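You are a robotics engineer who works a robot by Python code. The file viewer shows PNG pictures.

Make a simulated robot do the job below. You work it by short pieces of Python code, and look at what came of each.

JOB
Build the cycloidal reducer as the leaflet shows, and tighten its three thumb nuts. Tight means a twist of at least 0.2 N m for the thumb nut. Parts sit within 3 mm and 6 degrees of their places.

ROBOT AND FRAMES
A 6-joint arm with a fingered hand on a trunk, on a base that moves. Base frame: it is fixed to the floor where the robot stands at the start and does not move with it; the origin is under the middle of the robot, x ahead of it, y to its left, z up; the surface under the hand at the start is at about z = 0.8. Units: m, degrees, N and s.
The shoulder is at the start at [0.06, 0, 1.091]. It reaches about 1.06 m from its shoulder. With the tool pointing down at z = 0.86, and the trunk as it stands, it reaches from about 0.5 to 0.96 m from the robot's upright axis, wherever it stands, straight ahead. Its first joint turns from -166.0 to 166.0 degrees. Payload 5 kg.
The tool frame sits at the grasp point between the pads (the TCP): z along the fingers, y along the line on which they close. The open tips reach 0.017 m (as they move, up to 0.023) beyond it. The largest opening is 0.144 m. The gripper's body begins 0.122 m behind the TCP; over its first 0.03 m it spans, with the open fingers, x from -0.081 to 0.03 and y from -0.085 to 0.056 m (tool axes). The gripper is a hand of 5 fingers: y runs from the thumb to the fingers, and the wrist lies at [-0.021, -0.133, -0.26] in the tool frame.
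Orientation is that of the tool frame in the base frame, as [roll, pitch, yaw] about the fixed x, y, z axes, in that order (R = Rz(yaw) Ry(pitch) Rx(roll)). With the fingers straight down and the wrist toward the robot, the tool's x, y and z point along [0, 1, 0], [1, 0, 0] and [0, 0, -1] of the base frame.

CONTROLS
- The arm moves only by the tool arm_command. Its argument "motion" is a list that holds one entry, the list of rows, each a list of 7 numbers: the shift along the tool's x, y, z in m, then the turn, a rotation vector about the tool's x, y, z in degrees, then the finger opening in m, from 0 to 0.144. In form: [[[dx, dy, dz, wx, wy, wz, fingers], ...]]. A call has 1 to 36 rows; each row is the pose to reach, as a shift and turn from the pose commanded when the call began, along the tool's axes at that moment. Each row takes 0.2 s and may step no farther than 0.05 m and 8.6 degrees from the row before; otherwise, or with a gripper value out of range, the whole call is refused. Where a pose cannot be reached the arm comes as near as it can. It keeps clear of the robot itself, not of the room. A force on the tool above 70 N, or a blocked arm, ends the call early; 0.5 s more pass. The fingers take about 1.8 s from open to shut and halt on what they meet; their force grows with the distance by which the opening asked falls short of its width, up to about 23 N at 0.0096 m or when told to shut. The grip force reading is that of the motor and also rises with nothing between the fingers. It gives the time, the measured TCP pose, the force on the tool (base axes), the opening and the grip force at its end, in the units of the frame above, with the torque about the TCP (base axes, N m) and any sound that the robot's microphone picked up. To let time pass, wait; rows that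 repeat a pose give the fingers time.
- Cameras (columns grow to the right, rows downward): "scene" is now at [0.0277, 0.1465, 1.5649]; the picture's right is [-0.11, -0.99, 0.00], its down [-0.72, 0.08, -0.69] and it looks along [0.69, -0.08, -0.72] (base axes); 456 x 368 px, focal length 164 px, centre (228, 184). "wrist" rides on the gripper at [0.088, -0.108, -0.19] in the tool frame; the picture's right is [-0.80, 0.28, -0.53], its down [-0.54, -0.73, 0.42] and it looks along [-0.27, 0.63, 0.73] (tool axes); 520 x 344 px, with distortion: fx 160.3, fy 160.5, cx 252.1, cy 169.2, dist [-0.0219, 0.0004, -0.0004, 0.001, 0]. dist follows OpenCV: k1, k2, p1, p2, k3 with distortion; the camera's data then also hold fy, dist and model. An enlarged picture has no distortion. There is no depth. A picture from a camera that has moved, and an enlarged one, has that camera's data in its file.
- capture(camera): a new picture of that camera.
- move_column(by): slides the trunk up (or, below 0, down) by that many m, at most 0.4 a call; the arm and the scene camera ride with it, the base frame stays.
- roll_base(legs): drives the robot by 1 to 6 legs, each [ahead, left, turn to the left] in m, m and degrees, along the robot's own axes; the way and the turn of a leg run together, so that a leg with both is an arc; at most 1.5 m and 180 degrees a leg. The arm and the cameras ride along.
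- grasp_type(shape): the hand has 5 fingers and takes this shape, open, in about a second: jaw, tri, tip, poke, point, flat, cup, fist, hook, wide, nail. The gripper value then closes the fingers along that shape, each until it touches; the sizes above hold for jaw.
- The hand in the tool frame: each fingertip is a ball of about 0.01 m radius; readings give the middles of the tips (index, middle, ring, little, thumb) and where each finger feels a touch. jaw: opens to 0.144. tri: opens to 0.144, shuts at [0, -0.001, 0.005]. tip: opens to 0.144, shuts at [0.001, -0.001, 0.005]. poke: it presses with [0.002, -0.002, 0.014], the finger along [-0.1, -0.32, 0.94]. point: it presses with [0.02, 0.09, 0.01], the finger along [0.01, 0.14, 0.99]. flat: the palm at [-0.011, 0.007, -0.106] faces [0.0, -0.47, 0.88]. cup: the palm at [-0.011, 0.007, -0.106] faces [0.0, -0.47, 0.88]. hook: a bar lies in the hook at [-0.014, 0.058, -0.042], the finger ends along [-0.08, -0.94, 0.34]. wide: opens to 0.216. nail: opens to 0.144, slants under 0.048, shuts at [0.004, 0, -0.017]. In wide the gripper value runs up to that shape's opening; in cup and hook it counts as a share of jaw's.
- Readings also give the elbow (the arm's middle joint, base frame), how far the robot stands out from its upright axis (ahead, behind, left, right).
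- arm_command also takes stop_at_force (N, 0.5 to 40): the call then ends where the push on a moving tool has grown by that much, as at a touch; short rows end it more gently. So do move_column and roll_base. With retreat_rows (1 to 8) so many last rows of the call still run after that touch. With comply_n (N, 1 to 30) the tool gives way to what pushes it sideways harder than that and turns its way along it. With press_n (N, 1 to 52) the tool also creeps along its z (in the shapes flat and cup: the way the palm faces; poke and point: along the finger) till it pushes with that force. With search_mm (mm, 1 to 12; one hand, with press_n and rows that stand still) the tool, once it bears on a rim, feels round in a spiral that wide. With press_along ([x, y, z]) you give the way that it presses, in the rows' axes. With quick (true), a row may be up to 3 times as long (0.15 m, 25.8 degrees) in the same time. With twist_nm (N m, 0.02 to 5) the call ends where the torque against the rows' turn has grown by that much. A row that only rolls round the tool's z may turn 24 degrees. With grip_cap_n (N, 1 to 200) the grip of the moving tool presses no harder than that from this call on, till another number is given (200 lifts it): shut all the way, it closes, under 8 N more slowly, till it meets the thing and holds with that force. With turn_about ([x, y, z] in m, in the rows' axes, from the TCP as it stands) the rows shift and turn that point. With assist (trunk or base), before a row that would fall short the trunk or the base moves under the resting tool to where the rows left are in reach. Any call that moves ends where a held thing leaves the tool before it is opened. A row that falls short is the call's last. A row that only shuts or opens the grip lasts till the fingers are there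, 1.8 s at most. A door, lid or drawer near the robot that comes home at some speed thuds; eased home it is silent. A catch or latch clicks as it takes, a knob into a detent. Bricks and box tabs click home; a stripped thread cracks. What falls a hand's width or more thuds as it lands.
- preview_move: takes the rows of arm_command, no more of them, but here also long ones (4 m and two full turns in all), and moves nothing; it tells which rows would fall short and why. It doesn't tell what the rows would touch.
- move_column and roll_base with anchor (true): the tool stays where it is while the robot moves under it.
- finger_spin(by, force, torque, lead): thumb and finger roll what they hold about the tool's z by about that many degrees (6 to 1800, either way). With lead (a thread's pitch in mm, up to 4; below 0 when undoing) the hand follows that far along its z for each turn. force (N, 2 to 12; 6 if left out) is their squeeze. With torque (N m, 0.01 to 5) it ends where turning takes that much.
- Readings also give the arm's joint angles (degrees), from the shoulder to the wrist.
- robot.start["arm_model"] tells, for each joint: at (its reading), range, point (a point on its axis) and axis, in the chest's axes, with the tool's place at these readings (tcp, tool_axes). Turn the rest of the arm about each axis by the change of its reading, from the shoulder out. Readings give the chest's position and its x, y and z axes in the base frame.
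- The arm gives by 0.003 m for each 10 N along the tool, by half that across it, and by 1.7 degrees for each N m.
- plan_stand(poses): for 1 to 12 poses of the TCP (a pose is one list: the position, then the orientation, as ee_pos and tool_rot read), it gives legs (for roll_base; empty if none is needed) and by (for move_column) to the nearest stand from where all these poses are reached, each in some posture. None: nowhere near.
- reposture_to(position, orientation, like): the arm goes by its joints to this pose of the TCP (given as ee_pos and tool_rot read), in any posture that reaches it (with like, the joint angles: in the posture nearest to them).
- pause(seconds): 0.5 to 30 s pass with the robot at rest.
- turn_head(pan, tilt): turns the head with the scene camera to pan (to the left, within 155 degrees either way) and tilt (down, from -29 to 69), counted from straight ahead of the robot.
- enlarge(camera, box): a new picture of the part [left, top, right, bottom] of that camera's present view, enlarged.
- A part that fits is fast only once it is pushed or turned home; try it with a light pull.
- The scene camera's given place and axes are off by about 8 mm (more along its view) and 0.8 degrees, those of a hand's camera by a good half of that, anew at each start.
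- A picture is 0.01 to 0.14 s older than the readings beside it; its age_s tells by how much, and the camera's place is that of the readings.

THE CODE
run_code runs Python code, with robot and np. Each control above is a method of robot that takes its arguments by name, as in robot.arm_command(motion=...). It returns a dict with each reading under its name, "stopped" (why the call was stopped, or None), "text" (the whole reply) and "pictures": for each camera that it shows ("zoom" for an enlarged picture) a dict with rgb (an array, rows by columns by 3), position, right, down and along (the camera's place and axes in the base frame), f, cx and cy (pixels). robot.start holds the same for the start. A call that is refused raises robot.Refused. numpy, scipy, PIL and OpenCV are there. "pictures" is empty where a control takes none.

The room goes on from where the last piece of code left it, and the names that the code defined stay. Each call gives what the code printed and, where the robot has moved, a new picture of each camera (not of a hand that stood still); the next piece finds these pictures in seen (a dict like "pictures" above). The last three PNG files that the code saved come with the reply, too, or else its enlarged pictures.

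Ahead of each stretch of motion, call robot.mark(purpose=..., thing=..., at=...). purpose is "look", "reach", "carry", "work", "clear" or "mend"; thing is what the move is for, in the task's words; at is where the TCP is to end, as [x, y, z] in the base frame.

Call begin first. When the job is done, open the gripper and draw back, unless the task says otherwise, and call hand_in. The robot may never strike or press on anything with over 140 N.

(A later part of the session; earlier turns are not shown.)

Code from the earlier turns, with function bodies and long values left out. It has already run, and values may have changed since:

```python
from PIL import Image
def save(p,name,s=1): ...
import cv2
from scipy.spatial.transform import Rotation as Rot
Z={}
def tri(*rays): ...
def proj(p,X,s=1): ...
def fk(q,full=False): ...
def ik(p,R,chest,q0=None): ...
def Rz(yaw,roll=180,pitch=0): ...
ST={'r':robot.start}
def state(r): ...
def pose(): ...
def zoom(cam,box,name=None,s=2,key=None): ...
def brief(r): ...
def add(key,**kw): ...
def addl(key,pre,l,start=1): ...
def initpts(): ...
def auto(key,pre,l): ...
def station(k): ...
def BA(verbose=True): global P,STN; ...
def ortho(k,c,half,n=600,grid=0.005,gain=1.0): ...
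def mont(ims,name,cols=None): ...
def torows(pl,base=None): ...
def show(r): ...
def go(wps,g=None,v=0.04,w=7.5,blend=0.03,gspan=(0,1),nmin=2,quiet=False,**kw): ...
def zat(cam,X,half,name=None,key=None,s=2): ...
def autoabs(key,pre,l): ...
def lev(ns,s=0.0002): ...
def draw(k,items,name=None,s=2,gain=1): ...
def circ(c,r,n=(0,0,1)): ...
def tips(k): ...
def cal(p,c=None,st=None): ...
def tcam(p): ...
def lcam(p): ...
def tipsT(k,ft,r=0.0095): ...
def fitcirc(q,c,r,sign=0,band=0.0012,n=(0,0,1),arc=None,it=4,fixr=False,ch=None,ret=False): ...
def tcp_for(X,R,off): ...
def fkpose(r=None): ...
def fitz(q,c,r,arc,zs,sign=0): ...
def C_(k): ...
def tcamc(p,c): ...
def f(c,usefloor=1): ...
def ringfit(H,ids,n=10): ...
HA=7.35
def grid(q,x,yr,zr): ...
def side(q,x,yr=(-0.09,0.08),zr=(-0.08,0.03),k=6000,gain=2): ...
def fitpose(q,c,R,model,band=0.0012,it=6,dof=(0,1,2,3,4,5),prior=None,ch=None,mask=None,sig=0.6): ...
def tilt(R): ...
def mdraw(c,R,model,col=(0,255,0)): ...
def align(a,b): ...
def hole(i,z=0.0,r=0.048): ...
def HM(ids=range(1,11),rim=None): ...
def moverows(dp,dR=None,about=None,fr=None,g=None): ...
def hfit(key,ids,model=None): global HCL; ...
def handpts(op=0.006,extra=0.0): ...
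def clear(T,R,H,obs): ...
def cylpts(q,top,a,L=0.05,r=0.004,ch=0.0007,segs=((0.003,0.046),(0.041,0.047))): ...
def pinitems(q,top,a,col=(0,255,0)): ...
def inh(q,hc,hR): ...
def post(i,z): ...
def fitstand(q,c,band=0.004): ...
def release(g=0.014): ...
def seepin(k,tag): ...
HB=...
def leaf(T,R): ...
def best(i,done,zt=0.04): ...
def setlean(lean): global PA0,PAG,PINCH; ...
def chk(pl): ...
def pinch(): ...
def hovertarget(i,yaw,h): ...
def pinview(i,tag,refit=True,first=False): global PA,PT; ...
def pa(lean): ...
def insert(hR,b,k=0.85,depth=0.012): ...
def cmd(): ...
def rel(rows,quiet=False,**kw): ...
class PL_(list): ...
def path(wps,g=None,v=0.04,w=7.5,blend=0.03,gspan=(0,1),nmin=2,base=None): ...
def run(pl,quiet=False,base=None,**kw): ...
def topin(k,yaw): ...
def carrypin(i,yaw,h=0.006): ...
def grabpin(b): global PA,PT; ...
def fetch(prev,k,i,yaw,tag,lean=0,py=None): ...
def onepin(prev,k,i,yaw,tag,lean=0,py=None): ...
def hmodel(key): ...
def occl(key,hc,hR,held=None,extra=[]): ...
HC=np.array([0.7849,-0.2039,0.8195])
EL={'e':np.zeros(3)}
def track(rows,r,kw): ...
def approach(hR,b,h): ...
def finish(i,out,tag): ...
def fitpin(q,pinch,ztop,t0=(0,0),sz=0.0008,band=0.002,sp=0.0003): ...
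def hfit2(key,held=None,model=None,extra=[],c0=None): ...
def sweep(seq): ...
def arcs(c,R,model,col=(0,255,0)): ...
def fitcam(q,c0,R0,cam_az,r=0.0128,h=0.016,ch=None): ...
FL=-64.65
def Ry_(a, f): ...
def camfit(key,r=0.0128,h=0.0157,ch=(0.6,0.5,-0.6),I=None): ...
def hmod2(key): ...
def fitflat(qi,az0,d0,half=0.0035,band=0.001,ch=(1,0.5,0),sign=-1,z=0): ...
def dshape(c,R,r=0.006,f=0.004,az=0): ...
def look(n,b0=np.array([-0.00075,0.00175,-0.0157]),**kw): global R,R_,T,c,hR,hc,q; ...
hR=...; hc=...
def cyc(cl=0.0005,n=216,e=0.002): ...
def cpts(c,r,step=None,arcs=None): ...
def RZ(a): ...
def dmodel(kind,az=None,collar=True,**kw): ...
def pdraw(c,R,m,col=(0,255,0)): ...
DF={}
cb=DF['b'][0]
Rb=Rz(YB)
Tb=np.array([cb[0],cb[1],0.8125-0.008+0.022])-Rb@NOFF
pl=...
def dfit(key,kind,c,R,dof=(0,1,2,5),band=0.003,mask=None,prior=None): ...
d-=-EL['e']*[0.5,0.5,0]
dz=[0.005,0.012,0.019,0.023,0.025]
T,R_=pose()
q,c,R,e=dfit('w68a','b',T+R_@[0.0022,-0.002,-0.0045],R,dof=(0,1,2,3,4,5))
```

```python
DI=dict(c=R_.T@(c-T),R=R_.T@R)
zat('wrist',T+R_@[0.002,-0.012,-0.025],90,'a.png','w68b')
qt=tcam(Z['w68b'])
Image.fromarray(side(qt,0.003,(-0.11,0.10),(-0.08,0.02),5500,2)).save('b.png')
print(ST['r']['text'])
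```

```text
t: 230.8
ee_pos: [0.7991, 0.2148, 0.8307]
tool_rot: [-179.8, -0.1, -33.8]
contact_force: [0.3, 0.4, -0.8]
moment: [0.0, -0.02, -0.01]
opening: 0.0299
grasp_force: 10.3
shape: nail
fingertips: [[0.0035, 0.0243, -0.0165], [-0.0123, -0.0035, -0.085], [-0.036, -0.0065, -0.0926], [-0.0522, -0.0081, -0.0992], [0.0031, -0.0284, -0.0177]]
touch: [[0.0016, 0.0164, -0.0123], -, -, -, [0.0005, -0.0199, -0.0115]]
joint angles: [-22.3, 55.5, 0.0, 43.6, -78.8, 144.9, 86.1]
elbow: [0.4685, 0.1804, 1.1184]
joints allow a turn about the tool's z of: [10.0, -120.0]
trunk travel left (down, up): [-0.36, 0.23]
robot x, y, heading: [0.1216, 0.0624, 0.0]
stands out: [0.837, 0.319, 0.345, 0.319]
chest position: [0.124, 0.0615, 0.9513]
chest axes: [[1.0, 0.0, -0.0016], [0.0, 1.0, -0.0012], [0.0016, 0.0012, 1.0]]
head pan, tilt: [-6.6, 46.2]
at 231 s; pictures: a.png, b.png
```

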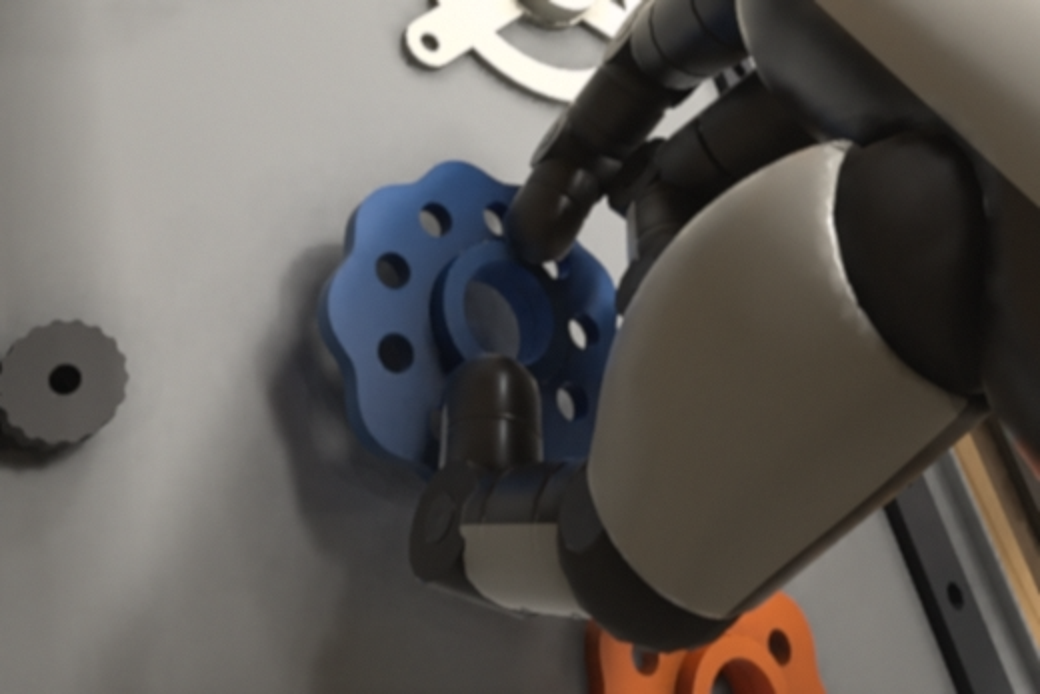

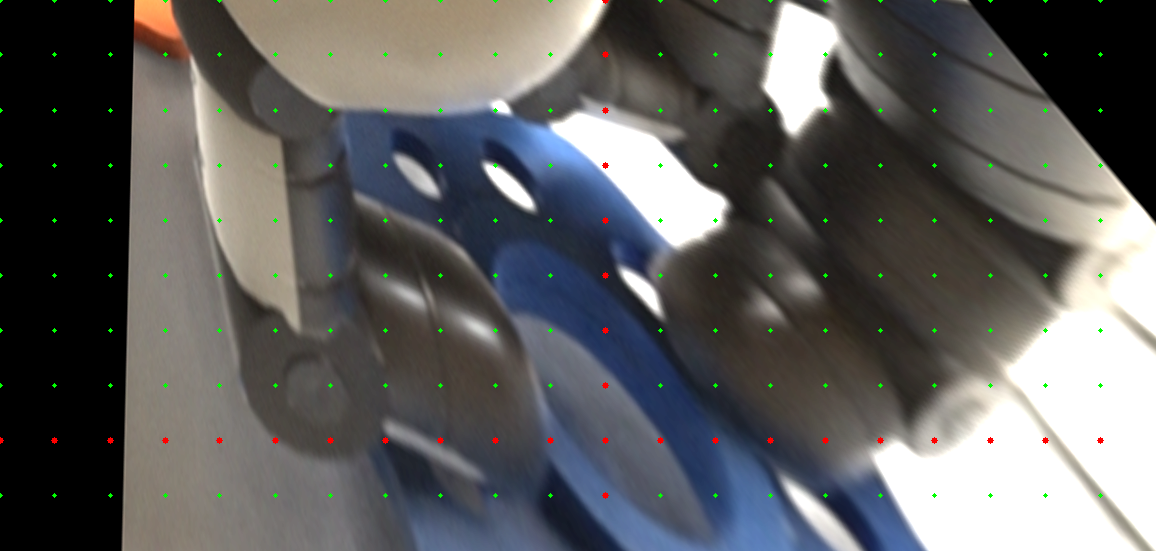

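```python
EB=0.002*np.array([np.cos(np.radians(FL)),np.sin(np.radians(FL)),0])
Rt=RZ(15.35)@DI['R'].T;Tt=HC+EB+[0,0,0.0535]-Rt@DI['c'];print(Tt,Rot.from_matrix(Rt).as_euler('xyz',degrees=True))
p0,Rc0=cmd()
pl=path([(np.array([p0[0],p0[1]-0.02,0.895]),Rc0),(np.array([0.79,0.05,0.90]),Rz(-31)),(np.array([Tt[0],Tt[1]+0.004,0.90]),Rt),(Tt,Rt)],v=0.03,blend=0.015)
chk(pl);print([tuple(map(float,p.round(3))) for p,R,g in pl[-6:]])
robot.mark(purpose='carry',thing='blue disc',at=[float(a) for a in Tt-[0,0,0.026]])
r=run(pl)
T,R_=pose();zat('wrist',T+[0,0,-0.015],70,'a.png','w69a')
```

```text
[ 0.783  -0.2051  0.8685] [179.8386  -0.764  -28.9314]
n 18 end [ 12.  39.  67. -69. 105.  80.   0.] j4max 67.0 j6min 105.0 step 8.0 leaflet 61
[(0.786, -0.106, 0.9), (0.785, -0.135, 0.9), (0.784, -0.165, 0.9), (0.783, -0.195, 0.899), (0.783, -0.204, 0.878), (0.783, -0.205, 0.869)]
   landed off by [-1.5  1.2 -2.9] [-0.19 -0.05  0.13]
t: 235.5 | ee_pos: [0.7815, -0.2039, 0.8656] | tool_rot: [179.7, -0.9, -28.8] | contact_force: [-0.3, 0.4, -0.7] | moment: [-0.01, -0.01, -0.01] | opening: 0.0298 | grasp_force: 10.3 | touch: [[0.002, 0.0174, -0.0118], -, -, -, [-0.0004, -0.0198, -0.0104]] | joint angles: [11.8, 38.5, 0.0, 67.7, -68.4, 104.3, 80.9] | joints allow a turn about the tool's z of: [40.0, -80.0]
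   index [ 0.0035  0.0243 -0.0165] thumb [ 0.0031 -0.0284 -0.0177] mid [ 0.0033 -0.0021 -0.0171]
at 236 s; pictures: scene, wrist, a.png
```

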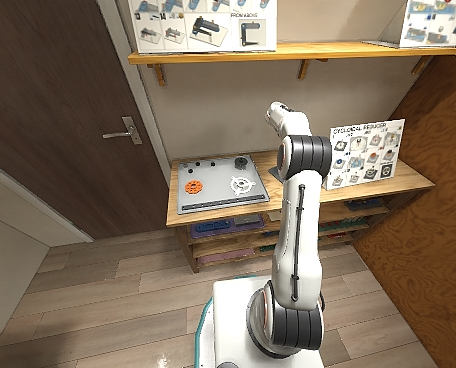

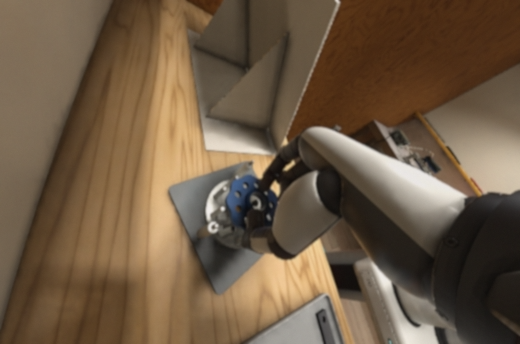

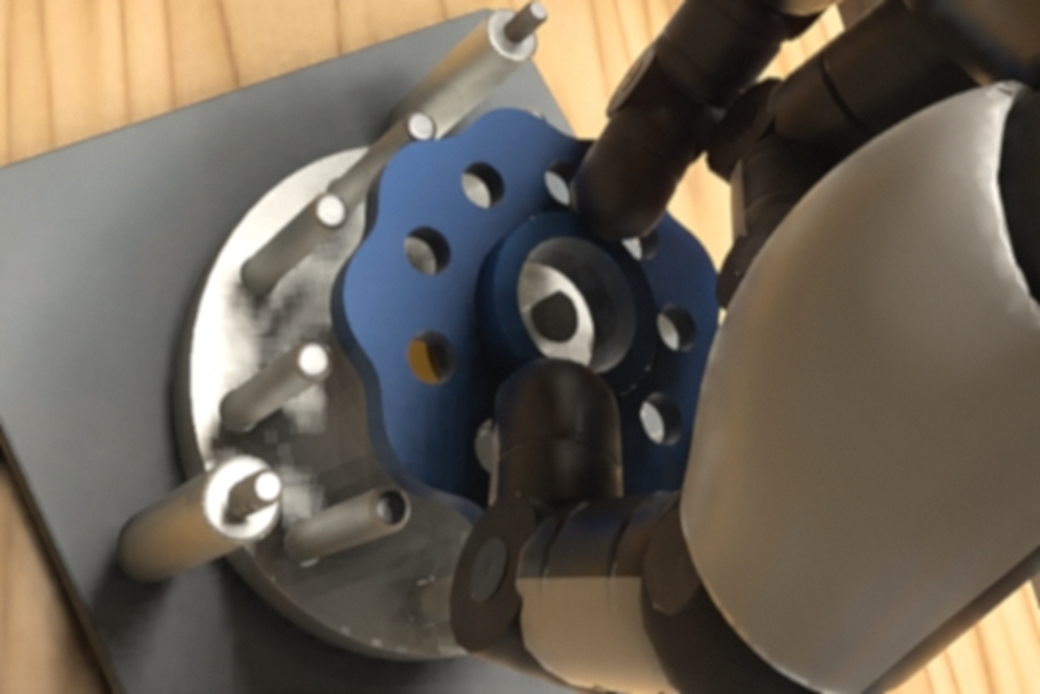

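```python
def nailmask(key):
    """True where the picture is not covered by the hand in the nail shape"""
    T,R_=Z[key]['tcp'],Z[key]['R'];q=lcam(key);ft=np.array(ST['r']['fingertips']);a,b=ft[4],ft[0]
    segs=[(a,a+[0,-0.031,-0.0137],0.0125),(a+[0,-0.031,-0.0137],a+[0,-0.034,-0.05],0.0135),(b,b+[0,0.022,-0.007],0.0105),(b+[0,0.022,-0.007],b+[0,0.03,-0.04],0.011)]
    H=np.array([[*(p+(r_-p)*t),r] for p,r_,r in segs for t in np.linspace(0,1,9)]);H[:,:3]=T+H[:,:3]@R_.T
    q0=lcam(dict(Z['w68b'],tcp=T,R=R_));poly=np.array([(590,460),(600,370),(618,310),(630,240),(610,190),(700,60),(720,0),(3000,0),(3000,2000),(740,640),(640,655),(560,600)],np.float32)/2
    def mask(u0,X):
        ok=np.array([cv2.pointPolygonTest(poly,(float(u),float(v)),False)<0 for u,v in proj(q0,X)])
        dn=q['position']-X;dn/=np.linalg.norm(dn,axis=1)[:,None]
        for h in H: ok&=np.linalg.norm(np.cross(h[:3]-X,dn),axis=1)>h[3]
        return ok
    return mask
def shadow(q,X,cyls):
    """True where the line of sight to X passes none of the upright cylinders (centre xy, r, z0, z1)"""
    ok=np.ones(len(X),bool);d=q['position']-X
    for c,r,z0,z1 in cyls:
        t0=np.clip((z0-X[:,2])/d[:,2],0.003,1);t1=np.clip((z1-X[:,2])/d[:,2],0,1)
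        t=np.clip(((np.array(c[:2])-X[:,:2])*d[:,:2]).sum(1)/(d[:,:2]**2).sum(1),t0,np.maximum(t0,t1))
        ok&=~((np.linalg.norm(X[:,:2]+t[:,None]*d[:,:2]-c[:2],axis=1)<r)&(t1>t0))
    return ok
def hpts(az,shaft=True,pins=True,rim=True):
    m=[]
    if rim: m+=[(*cpts((0,0,0),0.058,2),0)]
    if pins: m+=[(*cpts(hole(i,0.0396),0.004,12,[(az+95,az+265)]),0) for i in range(1,11)]+[(*cpts(hole(i,0.0),0.004,12,[(az-80,az+80)]),0) for i in range(1,11)]
    m+=[(*cpts(post(i,0.041),0.007,8),0) for i in range(3)]+[(*cpts(post(i,0.054),0.003,15,[(az+95,az+265)]),0) for i in range(3)]
    if shaft: m+=[(*cpts((0,0,0.05),0.0059,10,[(FL+55,FL+305)]),0)]
    return m
def hfit3(key,cyls,hm=None,c0=None,prior=None,**kw):
    q=lcam(key);c=HC.copy() if c0 is None else c0;R=np.eye(3);az=np.degrees(np.arctan2(*(q['position']-c)[1::-1]));m=hpts(az,**kw)
    def mask(u0,X):
        fx=[(c+post(i,0),0.0078,c[2],c[2]+0.040) for i in range(3)]+[(c+post(i,0),0.0036,c[2],c[2]+0.053) for i in range(3)]
        ok=shadow(q,X,cyls+fx)&(shadow(q,X,[(c+hole(i),0.0035,c[2],c[2]+0.038) for i in range(1,11)]))
        return ok&hm(u0,X) if hm else ok
    for band,dof,it in((0.0025,(0,1),4),(0.001,(0,1,2,3,4,5),6)):
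        c,R,e,sd=fitpts(q,c,R,m,band=band,it=it,dof=dof,prior=prior or [0.003,0.003,0.001]+[0.002]*3,mask=mask)
    print('housing',c,np.degrees(Rot.from_matrix(R).as_rotvec()).round(2),e,'sd',(sd[:3]*1000).round(2))
    X=c+np.concatenate([a[0] for a in m])@R.T;return c,R,X[mask(None,X)]
def dots(q,X,name,s=2,gain=1.2,items=[]):
    im=draw(q,items,None,s,gain)
    for u,v in proj(q,X,s): cv2.circle(im,(int(round(u*16)),int(round(v*16))),16,(255,0,0),-1,cv2.LINE_AA,4)
    Image.fromarray(im).save(name)
def dlook(key,kind,E,AZ,**kw):
    global q,c,R,hc,hR,T,R_
    T,R_=pose();hm=nailmask(key);q,c,R,e=dfit(key,kind,T+R_@DI['c'],R_@DI['R'],dof=(0,1,2,3,4,5),band=0.0015,mask=hm)
    hc,hR,X=hfit3(key,[(c,0.0465,c[2]-0.009,c[2]+0.0005),(c,0.02,c[2],c[2]+0.008)],hm,**kw)
    Rr=hR.T@R;print('disc in tool',(R_.T@(c-T)*1000).round(1),e,'offset',((hR.T@(c-hc)-E-[0,0,0.008])*1000).round(2),'tilt',tilt(Rr).round(2),'turn',round(np.degrees(np.arctan2(Rr[1,0],Rr[0,0]))-AZ,2))
    dots(q,X,'b.png',items=pdraw(c,R,dmodel(kind))+[(dshape(hc+[0,0,0.05],hR,0.0059,0.0039,az=FL),(255,255,0))])
dlook('w69a','b',EB,15.35)
```

```text
housing [ 0.7845 -0.205   0.819 ] [-1.05  0.11 -0.46] (0.067, 213) sd [0.08 0.09 0.27]
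disc in tool [ 2.9 -0.8 -4.1] (0.071, 315) offset [-1.08  1.24 42.71] tilt [ 0.47 -1.17] turn 0.51
at 236 s; pictures: b.png
```

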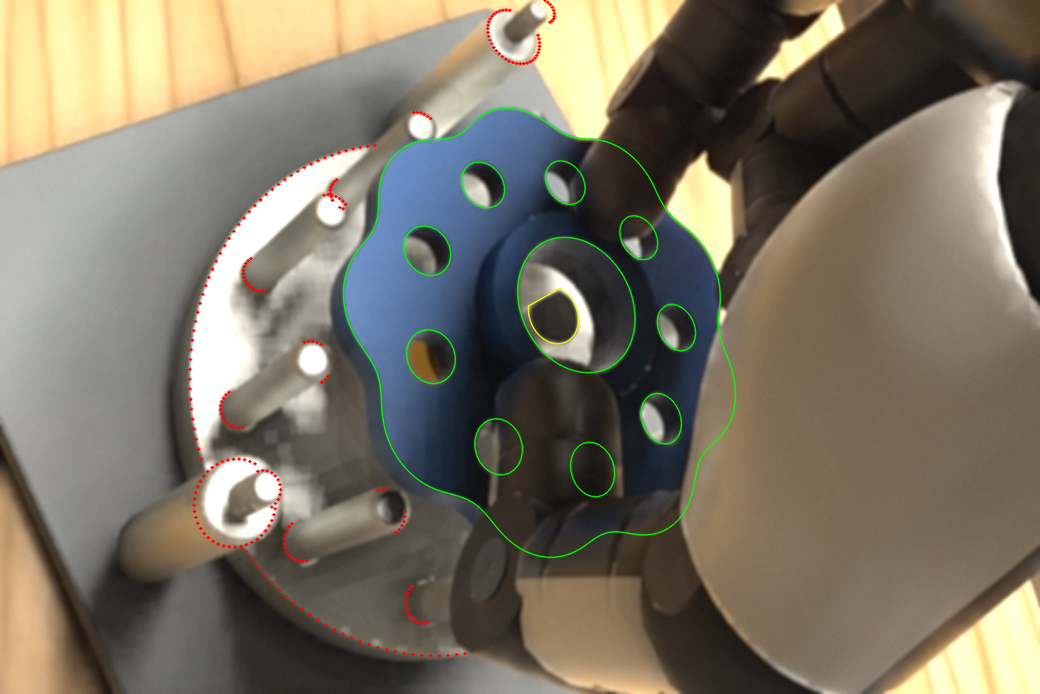

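```python
for key in('w65a','w61a'):
    qq=lcam(key);az=22
    m=[(*cpts((0,0,0),0.058,2),0)]+[(*cpts(hole(i,0.0),0.004,12,[(az-80,az+80)]),0) for i in (1,2,3,7,8,9,10)]+[(*cpts(hole(i,0.0396),0.004,12,[(az+95,az+265)]),0) for i in (1,2,3,6,8,9,10)]
    c_,R2,e,sd=fitpts(qq,HC,np.eye(3),m,band=0.002,it=7,dof=(0,1,2,5));print(key,c_,np.degrees(Rot.from_matrix(R2).as_rotvec()).round(2),e)
    qi=inh(qq,c_,R2)
    for i in (0,2):
        for z in (0.040,0.041,0.042):
            x=fitcirc(qi,post(i,z),0.007,band=0.001);print(' post',i,z,'r',round(np.hypot(*x[0][:2])*1000,2),'az',round(np.degrees(np.arctan2(x[0][1],x[0][0])),2),round(x[1]*1000,2))
qq=lcam('w69a');hm=nailmask('w69a');cyl=[(c,0.0465,c[2]-0.009,c[2]+0.0005),(c,0.02,c[2],c[2]+0.008)]
h2,R2,X=hfit3('w69a',cyl,hm,prior=[0.003,0.003,0.001,1e-4,1e-4,0.003])
print(((R2.T@(c-h2)-EB-[0,0,0.008])*1000).round(2),tilt(R),np.degrees(np.arctan2(R[1,0],R[0,0])))
```

```text
w65a [ 0.7863 -0.2035  0.8202] [0.  0.  0.2] (0.077, 326)
 post 0 0.04 r 68.21 az 25.17 6.18
 post 0 0.041 r 68.55 az 25.15 6.16
 post 0 0.042 r 68.88 az 25.12 6.13
 post 2 0.04 r 70.02 az -95.88 6.4
 post 2 0.041 r 69.43 az -95.44 6.37
 post 2 0.042 r 68.85 az -94.98 6.35
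w61a [ 0.7851 -0.2046  0.8197] [0.   0.   0.34] (0.071, 286)
 post 0 0.04 r 68.24 az 25.07 6.18
 post 0 0.041 r 68.65 az 25.04 6.15
 post 0 0.042 r 69.06 az 25.01 6.12
 post 2 0.04 r 69.96 az -95.99 6.4
 post 2 0.041 r 69.25 az -95.44 6.31
 post 2 0.042 r 68.61 az -94.9 6.28
housing [ 0.7848 -0.2046  0.8201] [-0.    0.   -0.73] (0.071, 194) sd [0.06 0.06 0.15]
[-1.31  1.86 41.62] [ 0.5757 -0.1206] 15.393133234826646
at 236 s; pictures: none, as the robot has not moved
```

```python
def post(i,z): a=np.radians(HA+18+120*i);return np.array([0.0689*np.cos(a),0.0689*np.sin(a),z])
qq=lcam('w65a');m=[(*cpts((0,0,0),0.058,2),0)]+[(*cpts(hole(i,0.0),0.004,12,[(-58,102)]),0) for i in (1,2,3,7,8,9,10)]+[(*cpts(post(i,0.042),0.0062,8),0) for i in (0,2)]+[(*cpts((0,0,0.05),0.0058,10,[(FL+55,FL+305)]),0)]
c_,R2,e,sd=fitpts(qq,[0.7863,-0.2035,0.8202],np.eye(3),m,band=0.0008,it=7,dof=(0,1,2,5));print(c_,np.degrees(Rot.from_matrix(R2).as_rotvec()).round(2),e);qi=inh(qq,c_,R2)
for z in (0.040,0.041):
    print(z,[(i,np.round((x[0]-hole(i,z))[:2]*1000,1),round(x[1]*1000,2)) for i in (1,6,7,8,9,10) for x in [fitcirc(qi,hole(i,z),0.0027,sign=-1,band=0.001)]])
for z in (0.053,0.054,0.055):
    print(z,[(i,np.round((x[0]-post(i,z))[:2]*1000,1),round(x[1]*1000,2)) for i in (0,2) for x in [fitcirc(qi,post(i,z),0.0022,sign=-1,band=0.001)]])
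print(fitcirc(qi,(0,0,0.05),0.0058,arc=[(FL+55,FL+305)]))
```

```text
[ 0.7862 -0.2035  0.8201] [0. 0. 0.] (0.082, 353)
0.04 [(1, array([-0.2, -0.3]), np.float64(2.61)), (6, array([-0.7, -0. ]), np.float64(2.73)), (7, array([-0.5, -0. ]), np.float64(2.7)), (8, array([-0.7, -0.3]), np.float64(2.83)), (9, array([-0.8, -0.3]), np.float64(2.82)), (10, array([-0.3, -0.4]), np.float64(2.75))]
0.041 [(1, array([ 0.2, -0.1]), np.float64(2.6)), (6, array([0.1, 0.2]), np.float64(2.72)), (7, array([0.2, 0.3]), np.float64(2.69)), (8, array([-0.1,  0.1]), np.float64(2.82)), (9, array([-0.3,  0.1]), np.float64(2.81)), (10, array([ 0.1, -0.1]), np.float64(2.73))]
0.053 [(0, array([-0.3, -0.1]), np.float64(2.03)), (2, array([-0.9, -1. ]), np.float64(2.04))]
0.054 [(0, array([0.1, 0. ]), np.float64(2.02)), (2, array([-0.3, -0.4]), np.float64(2.03))]
0.055 [(0, array([0.4, 0.2]), np.float64(2.02)), (2, array([0.4, 0.2]), np.float64(2.02))]
(array([-0.0003, -0.    ,  0.05  ]), np.float64(0.005636352310395319), 0.03493558984729566)
at 236 s; pictures: none, as the robot has not moved
```

```python
def hpts(az,shaft=True,pins=True,rim=True,feet=True):
    m=[]
    if rim: m+=[(*cpts((0,0,0),0.058,3),0)]
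    if pins: m+=[(*cpts(hole(i,0.0409),0.00272,20),0) for i in range(1,11)]
    if pins and feet: m+=[(*cpts(hole(i,0.0),0.004,15,[(az-80,az+80)]),0) for i in range(1,11)]
    m+=[(*cpts(post(i,0.042),0.0062,10),0) for i in range(3)]+[(*cpts(post(i,0.0543),0.00203,24),0) for i in range(3)]
    if shaft: m+=[(*cpts((0,0,0.05),0.0057,10,[(FL+55,FL+305)]),0)]
    return m
def hfit3(key,cyls,hm=None,c0=None,free=False,**kw):
    q=lcam(key);c=HC.copy() if c0 is None else c0;R=np.eye(3);az=np.degrees(np.arctan2(*(q['position']-c)[1::-1]));m=hpts(az,**kw)
    def mask(u0,X):
        fx=[(c+post(i,0),0.0078,c[2],c[2]+0.041) for i in range(3)]+[(c+post(i,0),0.0036,c[2],c[2]+0.053) for i in range(3)]
        ok=shadow(q,X,cyls+fx)&(shadow(q,X,[(c+hole(i),0.0035,c[2],c[2]+0.039) for i in range(1,11)]))
        return ok&hm(u0,X) if hm else ok
    best=None
    for dx in(-0.0015,0,0.0015):
        for dy in(-0.0015,0,0.0015):
            c1,R1,e,sd=fitpts(q,c+[dx,dy,0],R,m,band=0.001,it=3,dof=(0,1),mask=mask)
            if best is None or e[0]/e[1]<best[0]: best=(e[0]/e[1],c1)
    c,R,e,sd=fitpts(q,best[1],R,m,band=0.0008,it=6,dof=(0,1,2,3,4,5) if free else (0,1,2,5),mask=mask)
    print('housing',c,np.degrees(Rot.from_matrix(R).as_rotvec()).round(2),e,'sd',(sd[:3]*1000).round(2))
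    X=c+np.concatenate([a[0] for a in m])@R.T;return c,R,X[mask(None,X)]
dlook('w69a','b',EB,15.35,free=True);dlook('w69a','b',EB,15.35)
```

```text
housing [ 0.7845 -0.205   0.819 ] [-0.23  0.2   0.08] (0.085, 196) sd [0.1  0.11 0.21]
disc in tool [ 2.9 -0.8 -4.1] (0.071, 315) offset [-1.13  2.04 42.72] tilt [ 0.37 -0.35] turn -0.04
housing [ 0.7849 -0.2047  0.8195] [0.   0.   0.03] (0.082, 210) sd [0.06 0.05 0.13]
disc in tool [ 2.9 -0.8 -4.1] (0.071, 315) offset [-1.38  1.91 42.25] tilt [ 0.58 -0.12] turn 0.01
at 236 s; pictures: b.png
```

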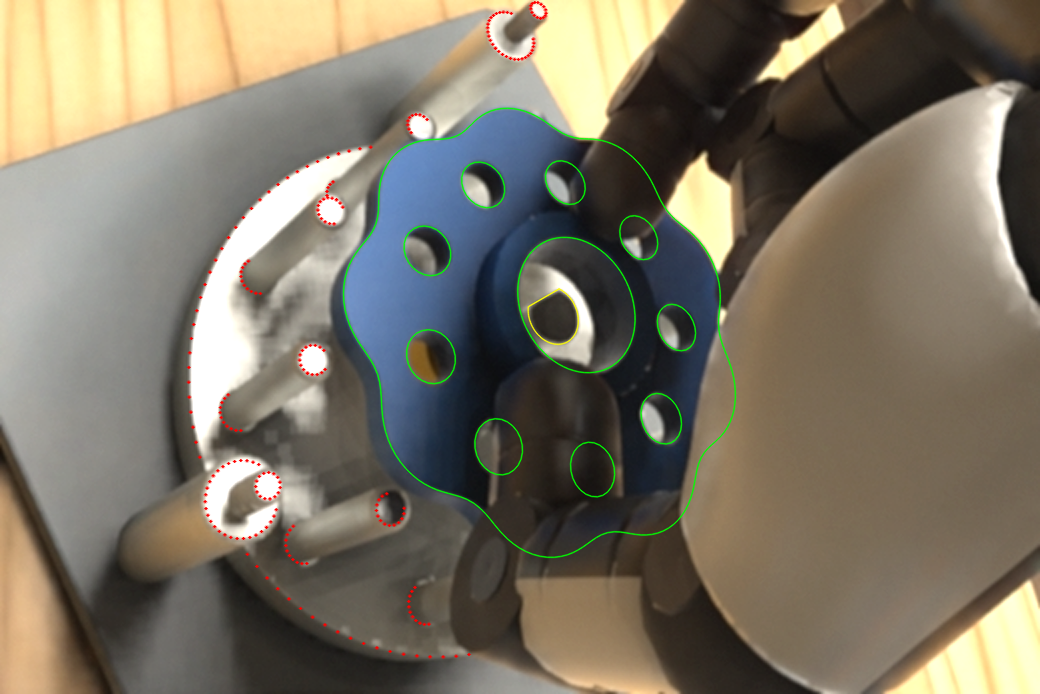

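```python
d=np.array([0.0007,-0.0014,0])
robot.mark(purpose='work',thing='blue disc',at=[0.783,-0.2055,0.843])
dz=[0.0,0.0005,0.002,0.004,0.007,0.010]
r=run(moverows([d*min(1,(i+1)/1.5)-[0,0,z] for i,z in enumerate(dz)],align(R[:,2],[0,0,1]),c,fr=[0.5,1]),stop_at_force=2.5)
T,R_=pose();zat('wrist',T+[0,0,-0.012],70,None,'w70a');dlook('w70a','b',EB,15.35)
```

```text
t: 237.0 | ee_pos: [0.7838, -0.2064, 0.8569] | tool_rot: [179.9, -1.3, -28.8] | contact_force: [-0.3, 0.3, 0.8] | moment: [-0.01, 0.01, -0.02] | opening: 0.0298 | grasp_force: 9.9 | touch: [[0.002, 0.0163, -0.0125], -, -, -, [0.0, -0.0202, -0.01]] | joint angles: [12.0, 38.8, 0.0, 68.4, -67.6, 102.6, 82.4] | joints allow a turn about the tool's z of: [40.0, -80.0]
   index [ 0.0035  0.0243 -0.0165] thumb [ 0.0031 -0.0284 -0.0177] mid [ 0.0033 -0.0021 -0.0171]
housing [ 0.7854 -0.2054  0.819 ] [0.   0.   0.04] (0.106, 216) sd [0.06 0.05 0.14]
disc in tool [ 2.9 -0.8 -4.1] (0.072, 314) offset [ 0.42  0.17 34.04] tilt [ 0.18 -0.11] turn -0.09
at 237 s; pictures: scene, wrist, b.png
```

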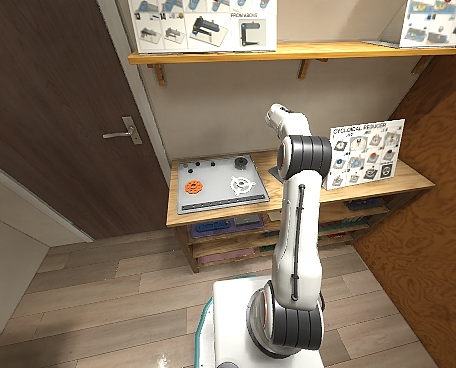

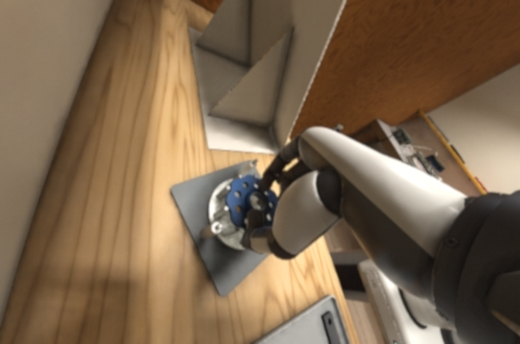

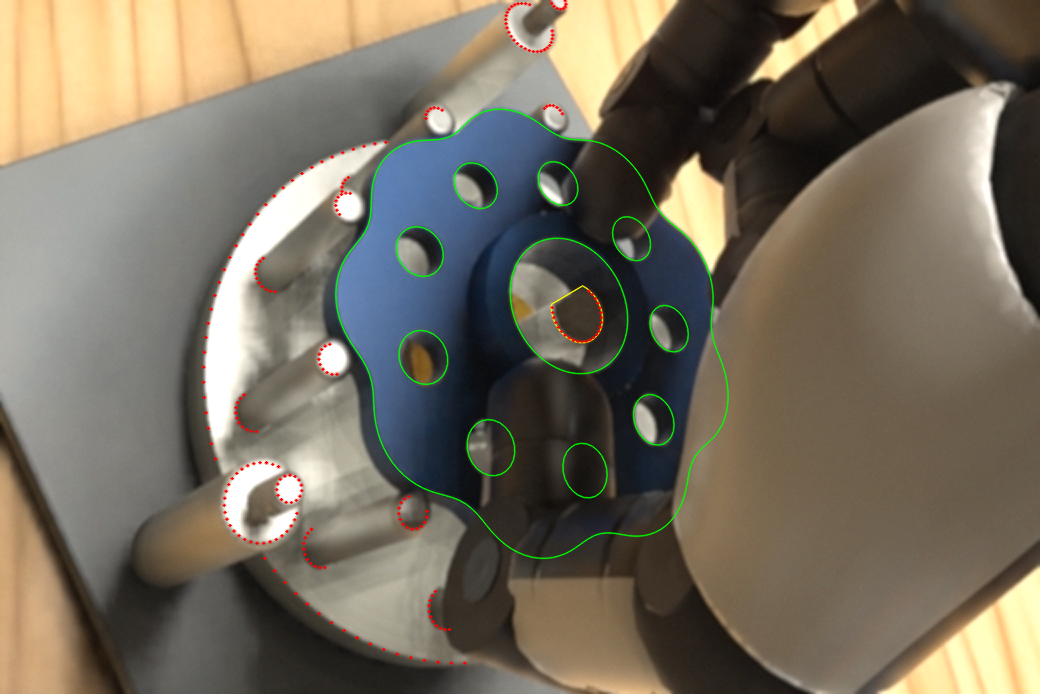

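```python
d=np.array([-0.0003,-0.0001,0]);dz=[0.004,0.008,0.011,0.013,0.015,0.0165]
r=run(moverows([d-[0,0,z] for z in dz]),stop_at_force=2)
T,R_=pose();zat('wrist',T+[0,0,-0.0],70,None,'w71a');dlook('w71a','b',EB,15.35)
```

```text
t: 238.7 | ee_pos: [0.7836, -0.2062, 0.8413] | tool_rot: [179.9, -1.3, -28.8] | contact_force: [0.9, 0.4, -1.4] | moment: [0.01, 0.0, 0.0] | opening: 0.0298 | grasp_force: 10.1 | touch: [[0.0017, 0.017, -0.0103], -, -, -, [-0.0003, -0.02, -0.0104]] | joint angles: [12.0, 39.3, 0.0, 69.7, -66.8, 100.4, 84.5] | joints allow a turn about the tool's z of: [40.0, -80.0]
   index [ 0.0035  0.0243 -0.0165] thumb [ 0.0031 -0.0284 -0.0177] mid [ 0.0033 -0.0021 -0.0171]
housing [ 0.7857 -0.205   0.8191] [ 0.    0.   -0.04] (0.135, 235) sd [0.06 0.06 0.12]
disc in tool [ 3.2 -1.5 -5.1] (0.073, 302) offset [ 0.49  0.36 19.38] tilt [-0.22 -0.08] turn 0.33
at 239 s; pictures: scene, wrist, b.png
```

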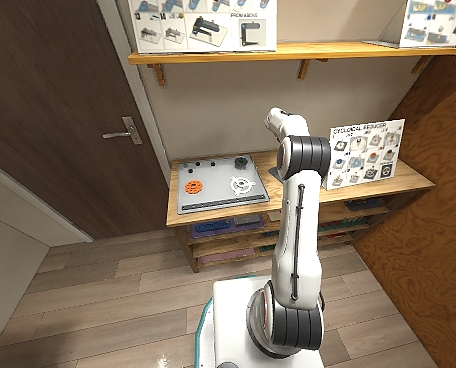

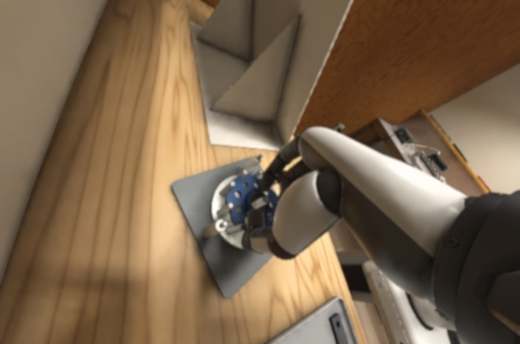

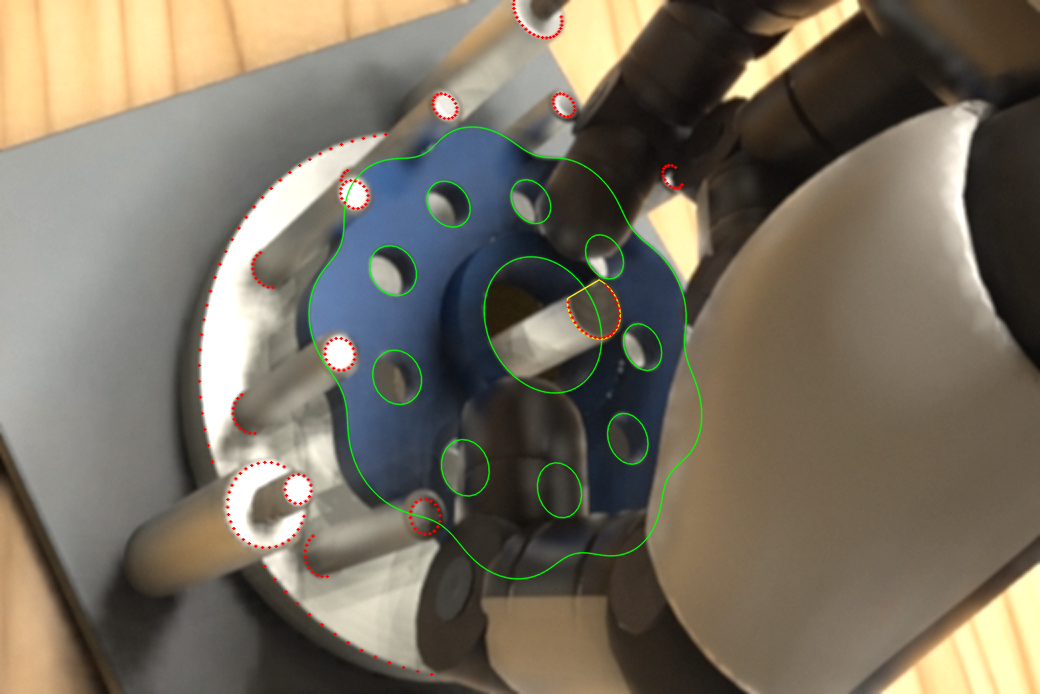

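```python
dz=[0.0015,0.003,0.0042]
r=run(moverows([np.array([0,0,-z]) for z in dz]),stop_at_force=1.8)
T,R_=pose();zat('wrist',T+[0,0,0.003],70,None,'w72a');dlook('w72a','b',EB,15.35)
```

```text
t: 239.7 | ee_pos: [0.7835, -0.2054, 0.8375] | tool_rot: [179.9, -1.3, -28.8] | contact_force: [0.5, -0.5, -0.5] | moment: [0.0, -0.04, 0.02] | opening: 0.0298 | grasp_force: 9.8 | touch: [[0.002, 0.0167, -0.0113], -, -, -, [0.0001, -0.0199, -0.0101]] | joint angles: [11.9, 39.5, 0.0, 70.1, -66.6, 99.9, 85.1] | joints allow a turn about the tool's z of: [40.0, -80.0]
   index [ 0.0035  0.0243 -0.0165] thumb [ 0.0031 -0.0284 -0.0177] mid [ 0.0033 -0.0021 -0.0171]
housing [ 0.7859 -0.2049  0.8198] [0.   0.   0.03] (0.128, 226) sd [0.07 0.07 0.14]
disc in tool [ 3.3 -1.4 -5.2] (0.067, 285) offset [ 0.23  1.08 14.99] tilt [-0.52 -0.03] turn -0.04
at 240 s; pictures: scene, wrist, b.png
```

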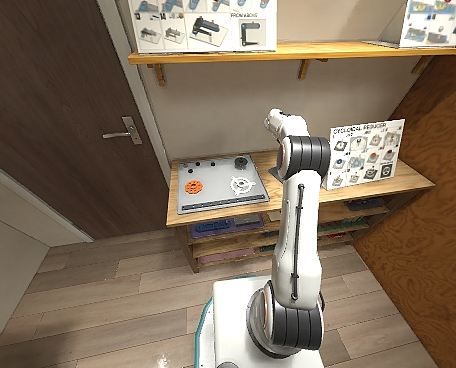

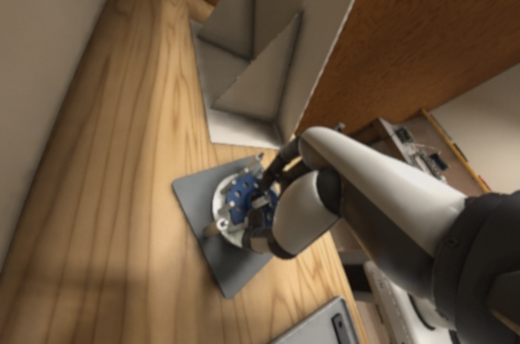

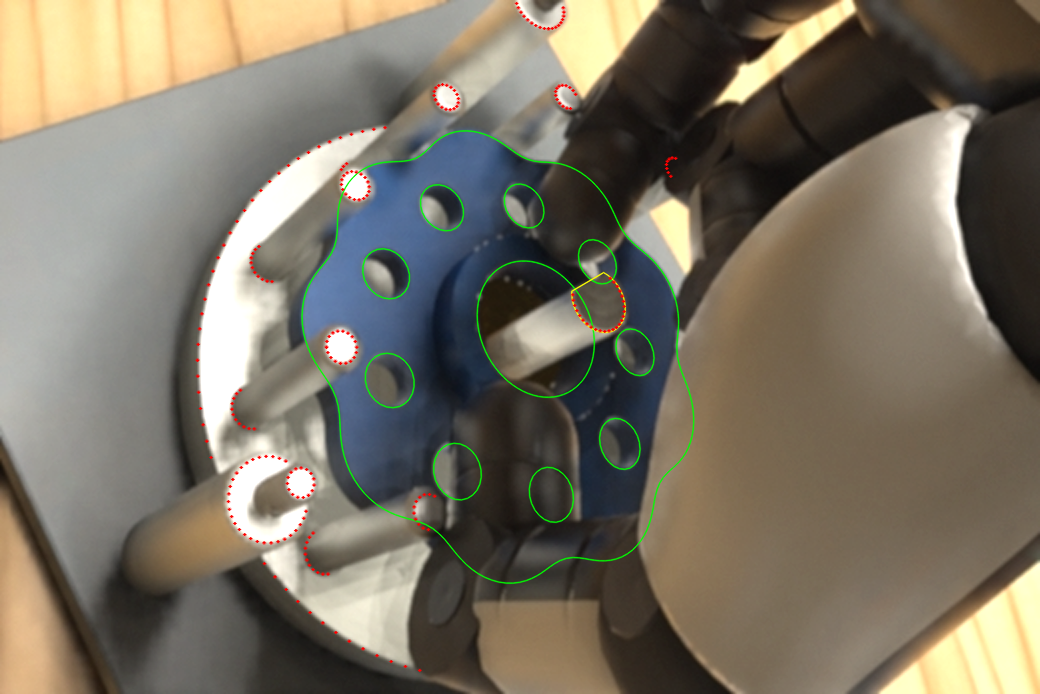

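```python
T,R_=pose()
robot.mark(purpose='clear',thing='blue disc',at=[float(T[0]),float(T[1]),0.90])
dz=[0,0.003,0.012,0.030,0.050,0.062];g=[0.0375,0.0375,0.0375,0.0375,0.0375,0.0375]
r=run(moverows([np.array([0,0,z]) for z in dz],g=g))
T,R_=pose();zat('wrist',HC+[0,0,0.03],56,'a.png','w73a')
hm=nailmask('w73a');hc,hR,X=hfit3('w73a',[(HC+EB,0.0465,HC[2],HC[2]+0.012),(HC+EB,0.02,HC[2],HC[2]+0.02)],hm)
def pinmask(key,hm):
    qq=lcam(key)
    return lambda u0,X: hm(u0,X)&shadow(qq,X,[(hc+hole(i),0.0046,hc[2],hc[2]+0.041) for i in range(1,11)]+[(hc,0.0065,hc[2],hc[2]+0.05)]+[(hc+post(i,0),0.0078,hc[2],hc[2]+0.042) for i in range(3)])
q,c,R,e=dfit('w73a','b',hc+EB+[0,0,0.012],RZ(15.35),dof=(0,1,2,3,4,5),band=0.0015,mask=pinmask('w73a',hm))
print((c-hc-EB)*1000,tilt(R),np.degrees(np.arctan2(R[1,0],R[0,0])),e);dots(q,X,'b.png',items=pdraw(c,R,dmodel('b')))
```

```text
t: 242.0 | ee_pos: [0.7847, -0.2059, 0.9] | tool_rot: [179.9, -1.3, -28.8] | contact_force: [0.5, 0.9, 0.6] | moment: [0.02, 0.01, 0.01] | opening: 0.0379 | grasp_force: 0.0 | joint angles: [12.0, 37.4, 0.0, 64.6, -70.2, 108.3, 76.7] | joints allow a turn about the tool's z of: [30.0, -90.0]
   index [ 0.0023  0.0284 -0.0168] thumb [ 0.0027 -0.031  -0.018 ] mid [ 0.0025 -0.0013 -0.0174]
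housing [ 0.7862 -0.2048  0.8195] [ 0.    0.   -0.05] (0.092, 306) sd [0.04 0.04 0.09]
[-0.5334 -0.333  11.4733] [-0.0343  0.0254] 14.859189196622065 (0.05, 310)
at 242 s; pictures: scene, wrist, a.png, b.png
```

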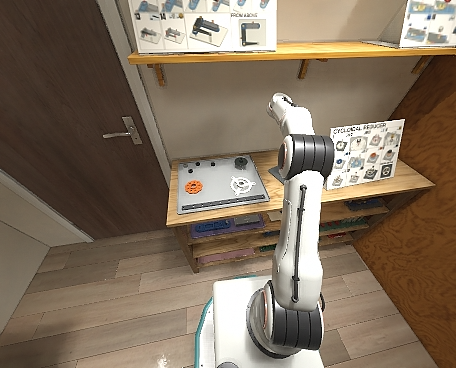

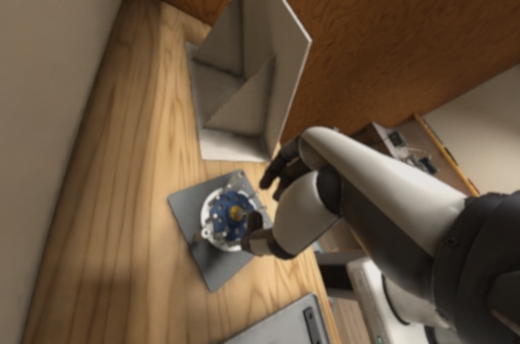

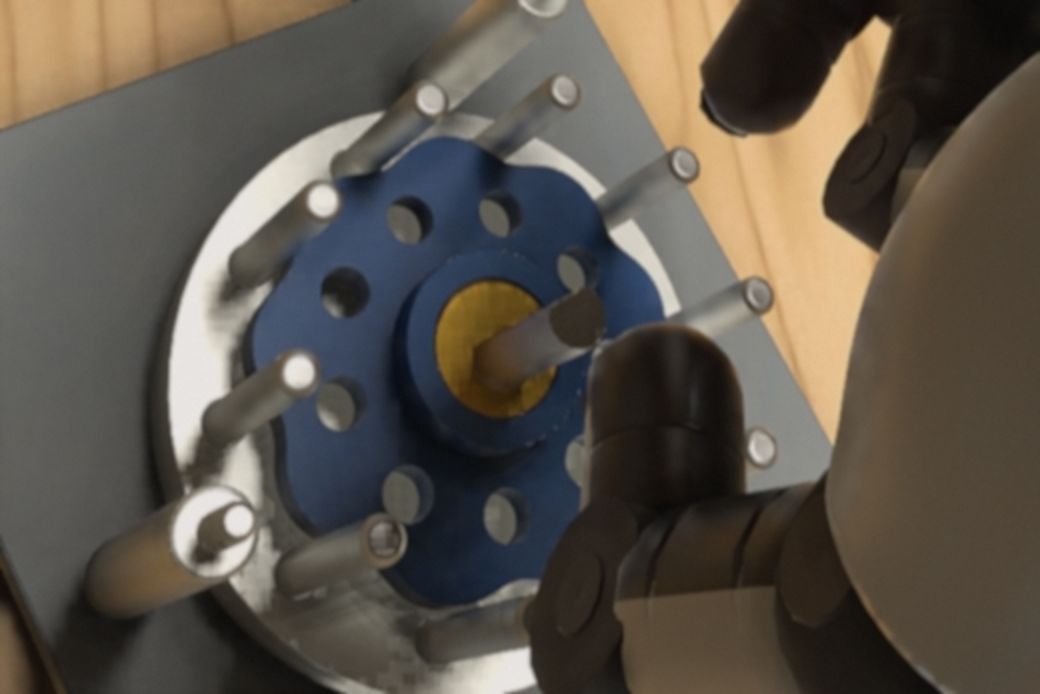

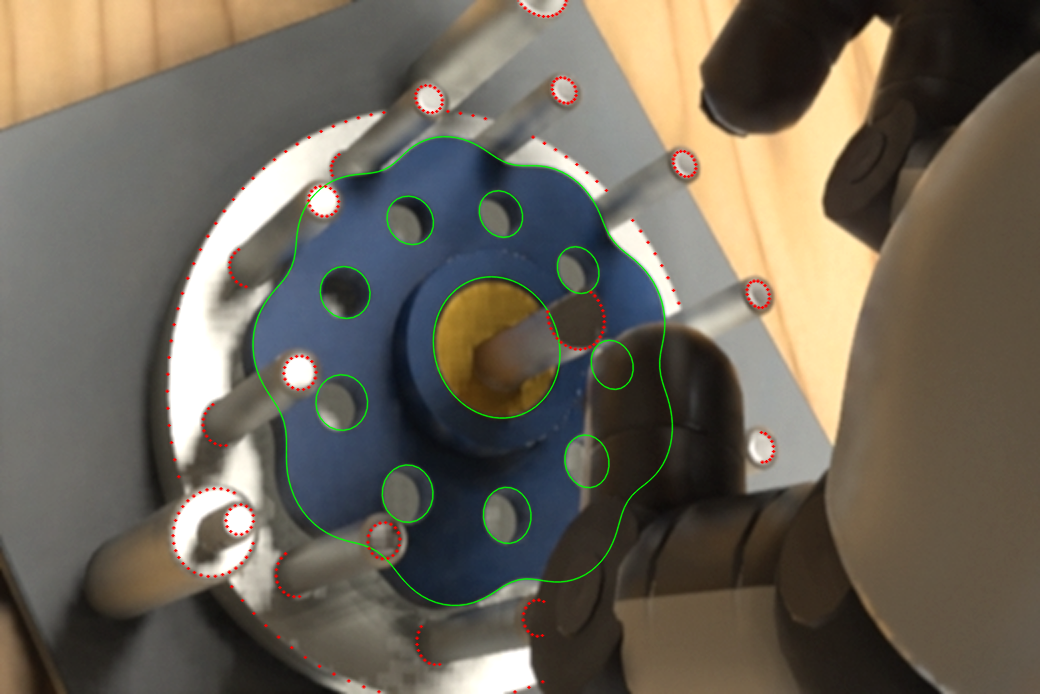

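```python
save(Z['w58g'],'a.png',2)
zat('scene',[0.90,0.36,0.81],14,'b.png','s74')
print([k for k in Z if k.startswith('w')][:200])
for y in (-45,-50,-55,-60,-65):
    sweep([((0.785,-0.204,0.89),y),((0.785,-0.204,0.845),y)])
print(HB.shape,HB[:,:3].min(0),HB[:,:3].max(0))
```

```text
['w0a', 'w0b', 'w0c', 'w0d', 'w0e', 'w1a', 'w1b', 'w1c', 'w2a', 'w2b', 'w2c', 'w2d', 'w2e', 'w2f', 'w2g', 'w2h', 'w2w', 'w3a', 'w3b', 'w3c', 'w3d', 'w3e', 'w3f', 'w4a', 'w5a', 'w6a', 'w7a', 'w8a', 'w9a', 'w10a', 'w11a', 'w12a', 'w13a', 'w14a', 'w15a', 'w16a', 'w16b', 'w16c', 'w17a', 'w17b', 'w17c', 'w18b', 'w18c', 'w19b', 'w20b', 'w20c', 'w21a', 'w22a', 'w23a', 'w23b', 'w23c', 'w24a', 'w25h', 'w25p', 'w26h', 'w26p', 'w27h', 'w27p', 'w28', 'w29', 'w30h', 'w30p', 'w31h', 'w31p', 'w32h', 'w32p', 'w33s', 'w33h', 'w33p', 'w34h', 'w34p', 'w35h', 'w35p', 'w36l', 'w37s', 'w37h', 'w37p', 'w38ah', 'w38ap', 'w38bh', 'w38bp', 'w39h', 'w39p', 'w40h', 'w40p', 'w41s', 'w41h', 'w41p', 'w42bh', 'w42bp', 'w43s', 'w44h', 'w44p', 'w44fah', 'w44fap', 'w44fbh', 'w44fbp', 'w45s', 'w45h', 'w45p', 'w45fah', 'w45fap', 'w46h', 'w46p', 'w47h', 'w47p', 'w48s', 'w48h', 'w48p', 'w48fah', 'w48fap', 'w49h', 'w49p', 'w50h', 'w50p', 'w51s', 'w51h', 'w51p', 'w52h', 'w52p', 'w53ah', 'w53ap', 'w53bh', 'w53bp', 'w54s', 'w54h', 'w54p', 'w55h', 'w55p', 'w56h', 'w56p', 'w57h', 'w57p', 'w58a', 'w58h', 'w58b', 'w58o', 'w58g', 'w58c', 'w59a', 'w60a', 'w61a', 'w61b', 'w62a', 'w62b', 'w62c', 'w63a', 'w63b', 'w64a', 'w64b', 'w64c', 'w65a', 'w65b', 'w66a', 'w67a', 'w68a', 'w68b', 'w69a', 'w70a', 'w71a', 'w72a', 'w73a']
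[ 0.785 -0.204  0.89 ] -45 [ 13.  48.  50. -78. 129.  74.] 0.0 wrist [ 0.86 -0.09  1.15] leaf 61
[ 0.785 -0.204  0.845] -45 [ 13.  48.  54. -73. 121.  82.] 0.0 wrist [ 0.86 -0.09  1.11] leaf 66
[ 0.785 -0.204  0.89 ] -50 [ 13.  50.  44. -81. 136.  72.] 0.0 wrist [ 0.87 -0.1   1.15] leaf 64
[ 0.785 -0.204  0.845] -50 [ 13.  51.  50. -75. 127.  81.] 0.0 wrist [ 0.87 -0.1   1.11] leaf 67
[ 0.785 -0.204  0.89 ] -55 [ 14.  54.  39. -87. 145.  69.] 0.0 wrist [ 0.88 -0.11  1.15] leaf 67
[ 0.785 -0.204  0.845] -55 [ 14.  54.  45. -78. 134.  80.] 0.0 wrist [ 0.88 -0.11  1.11] leaf 69
[ 0.785 -0.204  0.89 ] -60 [ 14.  58.  32. -95. 157.  61.] 0.0 wrist [ 0.89 -0.12  1.15] leaf 70
[ 0.785 -0.204  0.845] -60 [ 14.  57.  39. -82. 142.  77.] 0.0 wrist [ 0.89 -0.12  1.11] leaf 72
[ 0.785 -0.204  0.89 ] -65 [  15.   59.   29. -101.  164.   59.] 2.4 wrist [ 0.89 -0.13  1.15] leaf 74
[ 0.785 -0.204  0.845] -65 [ 15.  60.  33. -89. 152.  72.] 0.0 wrist [ 0.9  -0.13  1.11] leaf 75
(735, 4) [-0.084  -0.1555 -0.3045] [ 0.088  0.056 -0.05 ]
at 242 s; pictures: a.png, b.png
```

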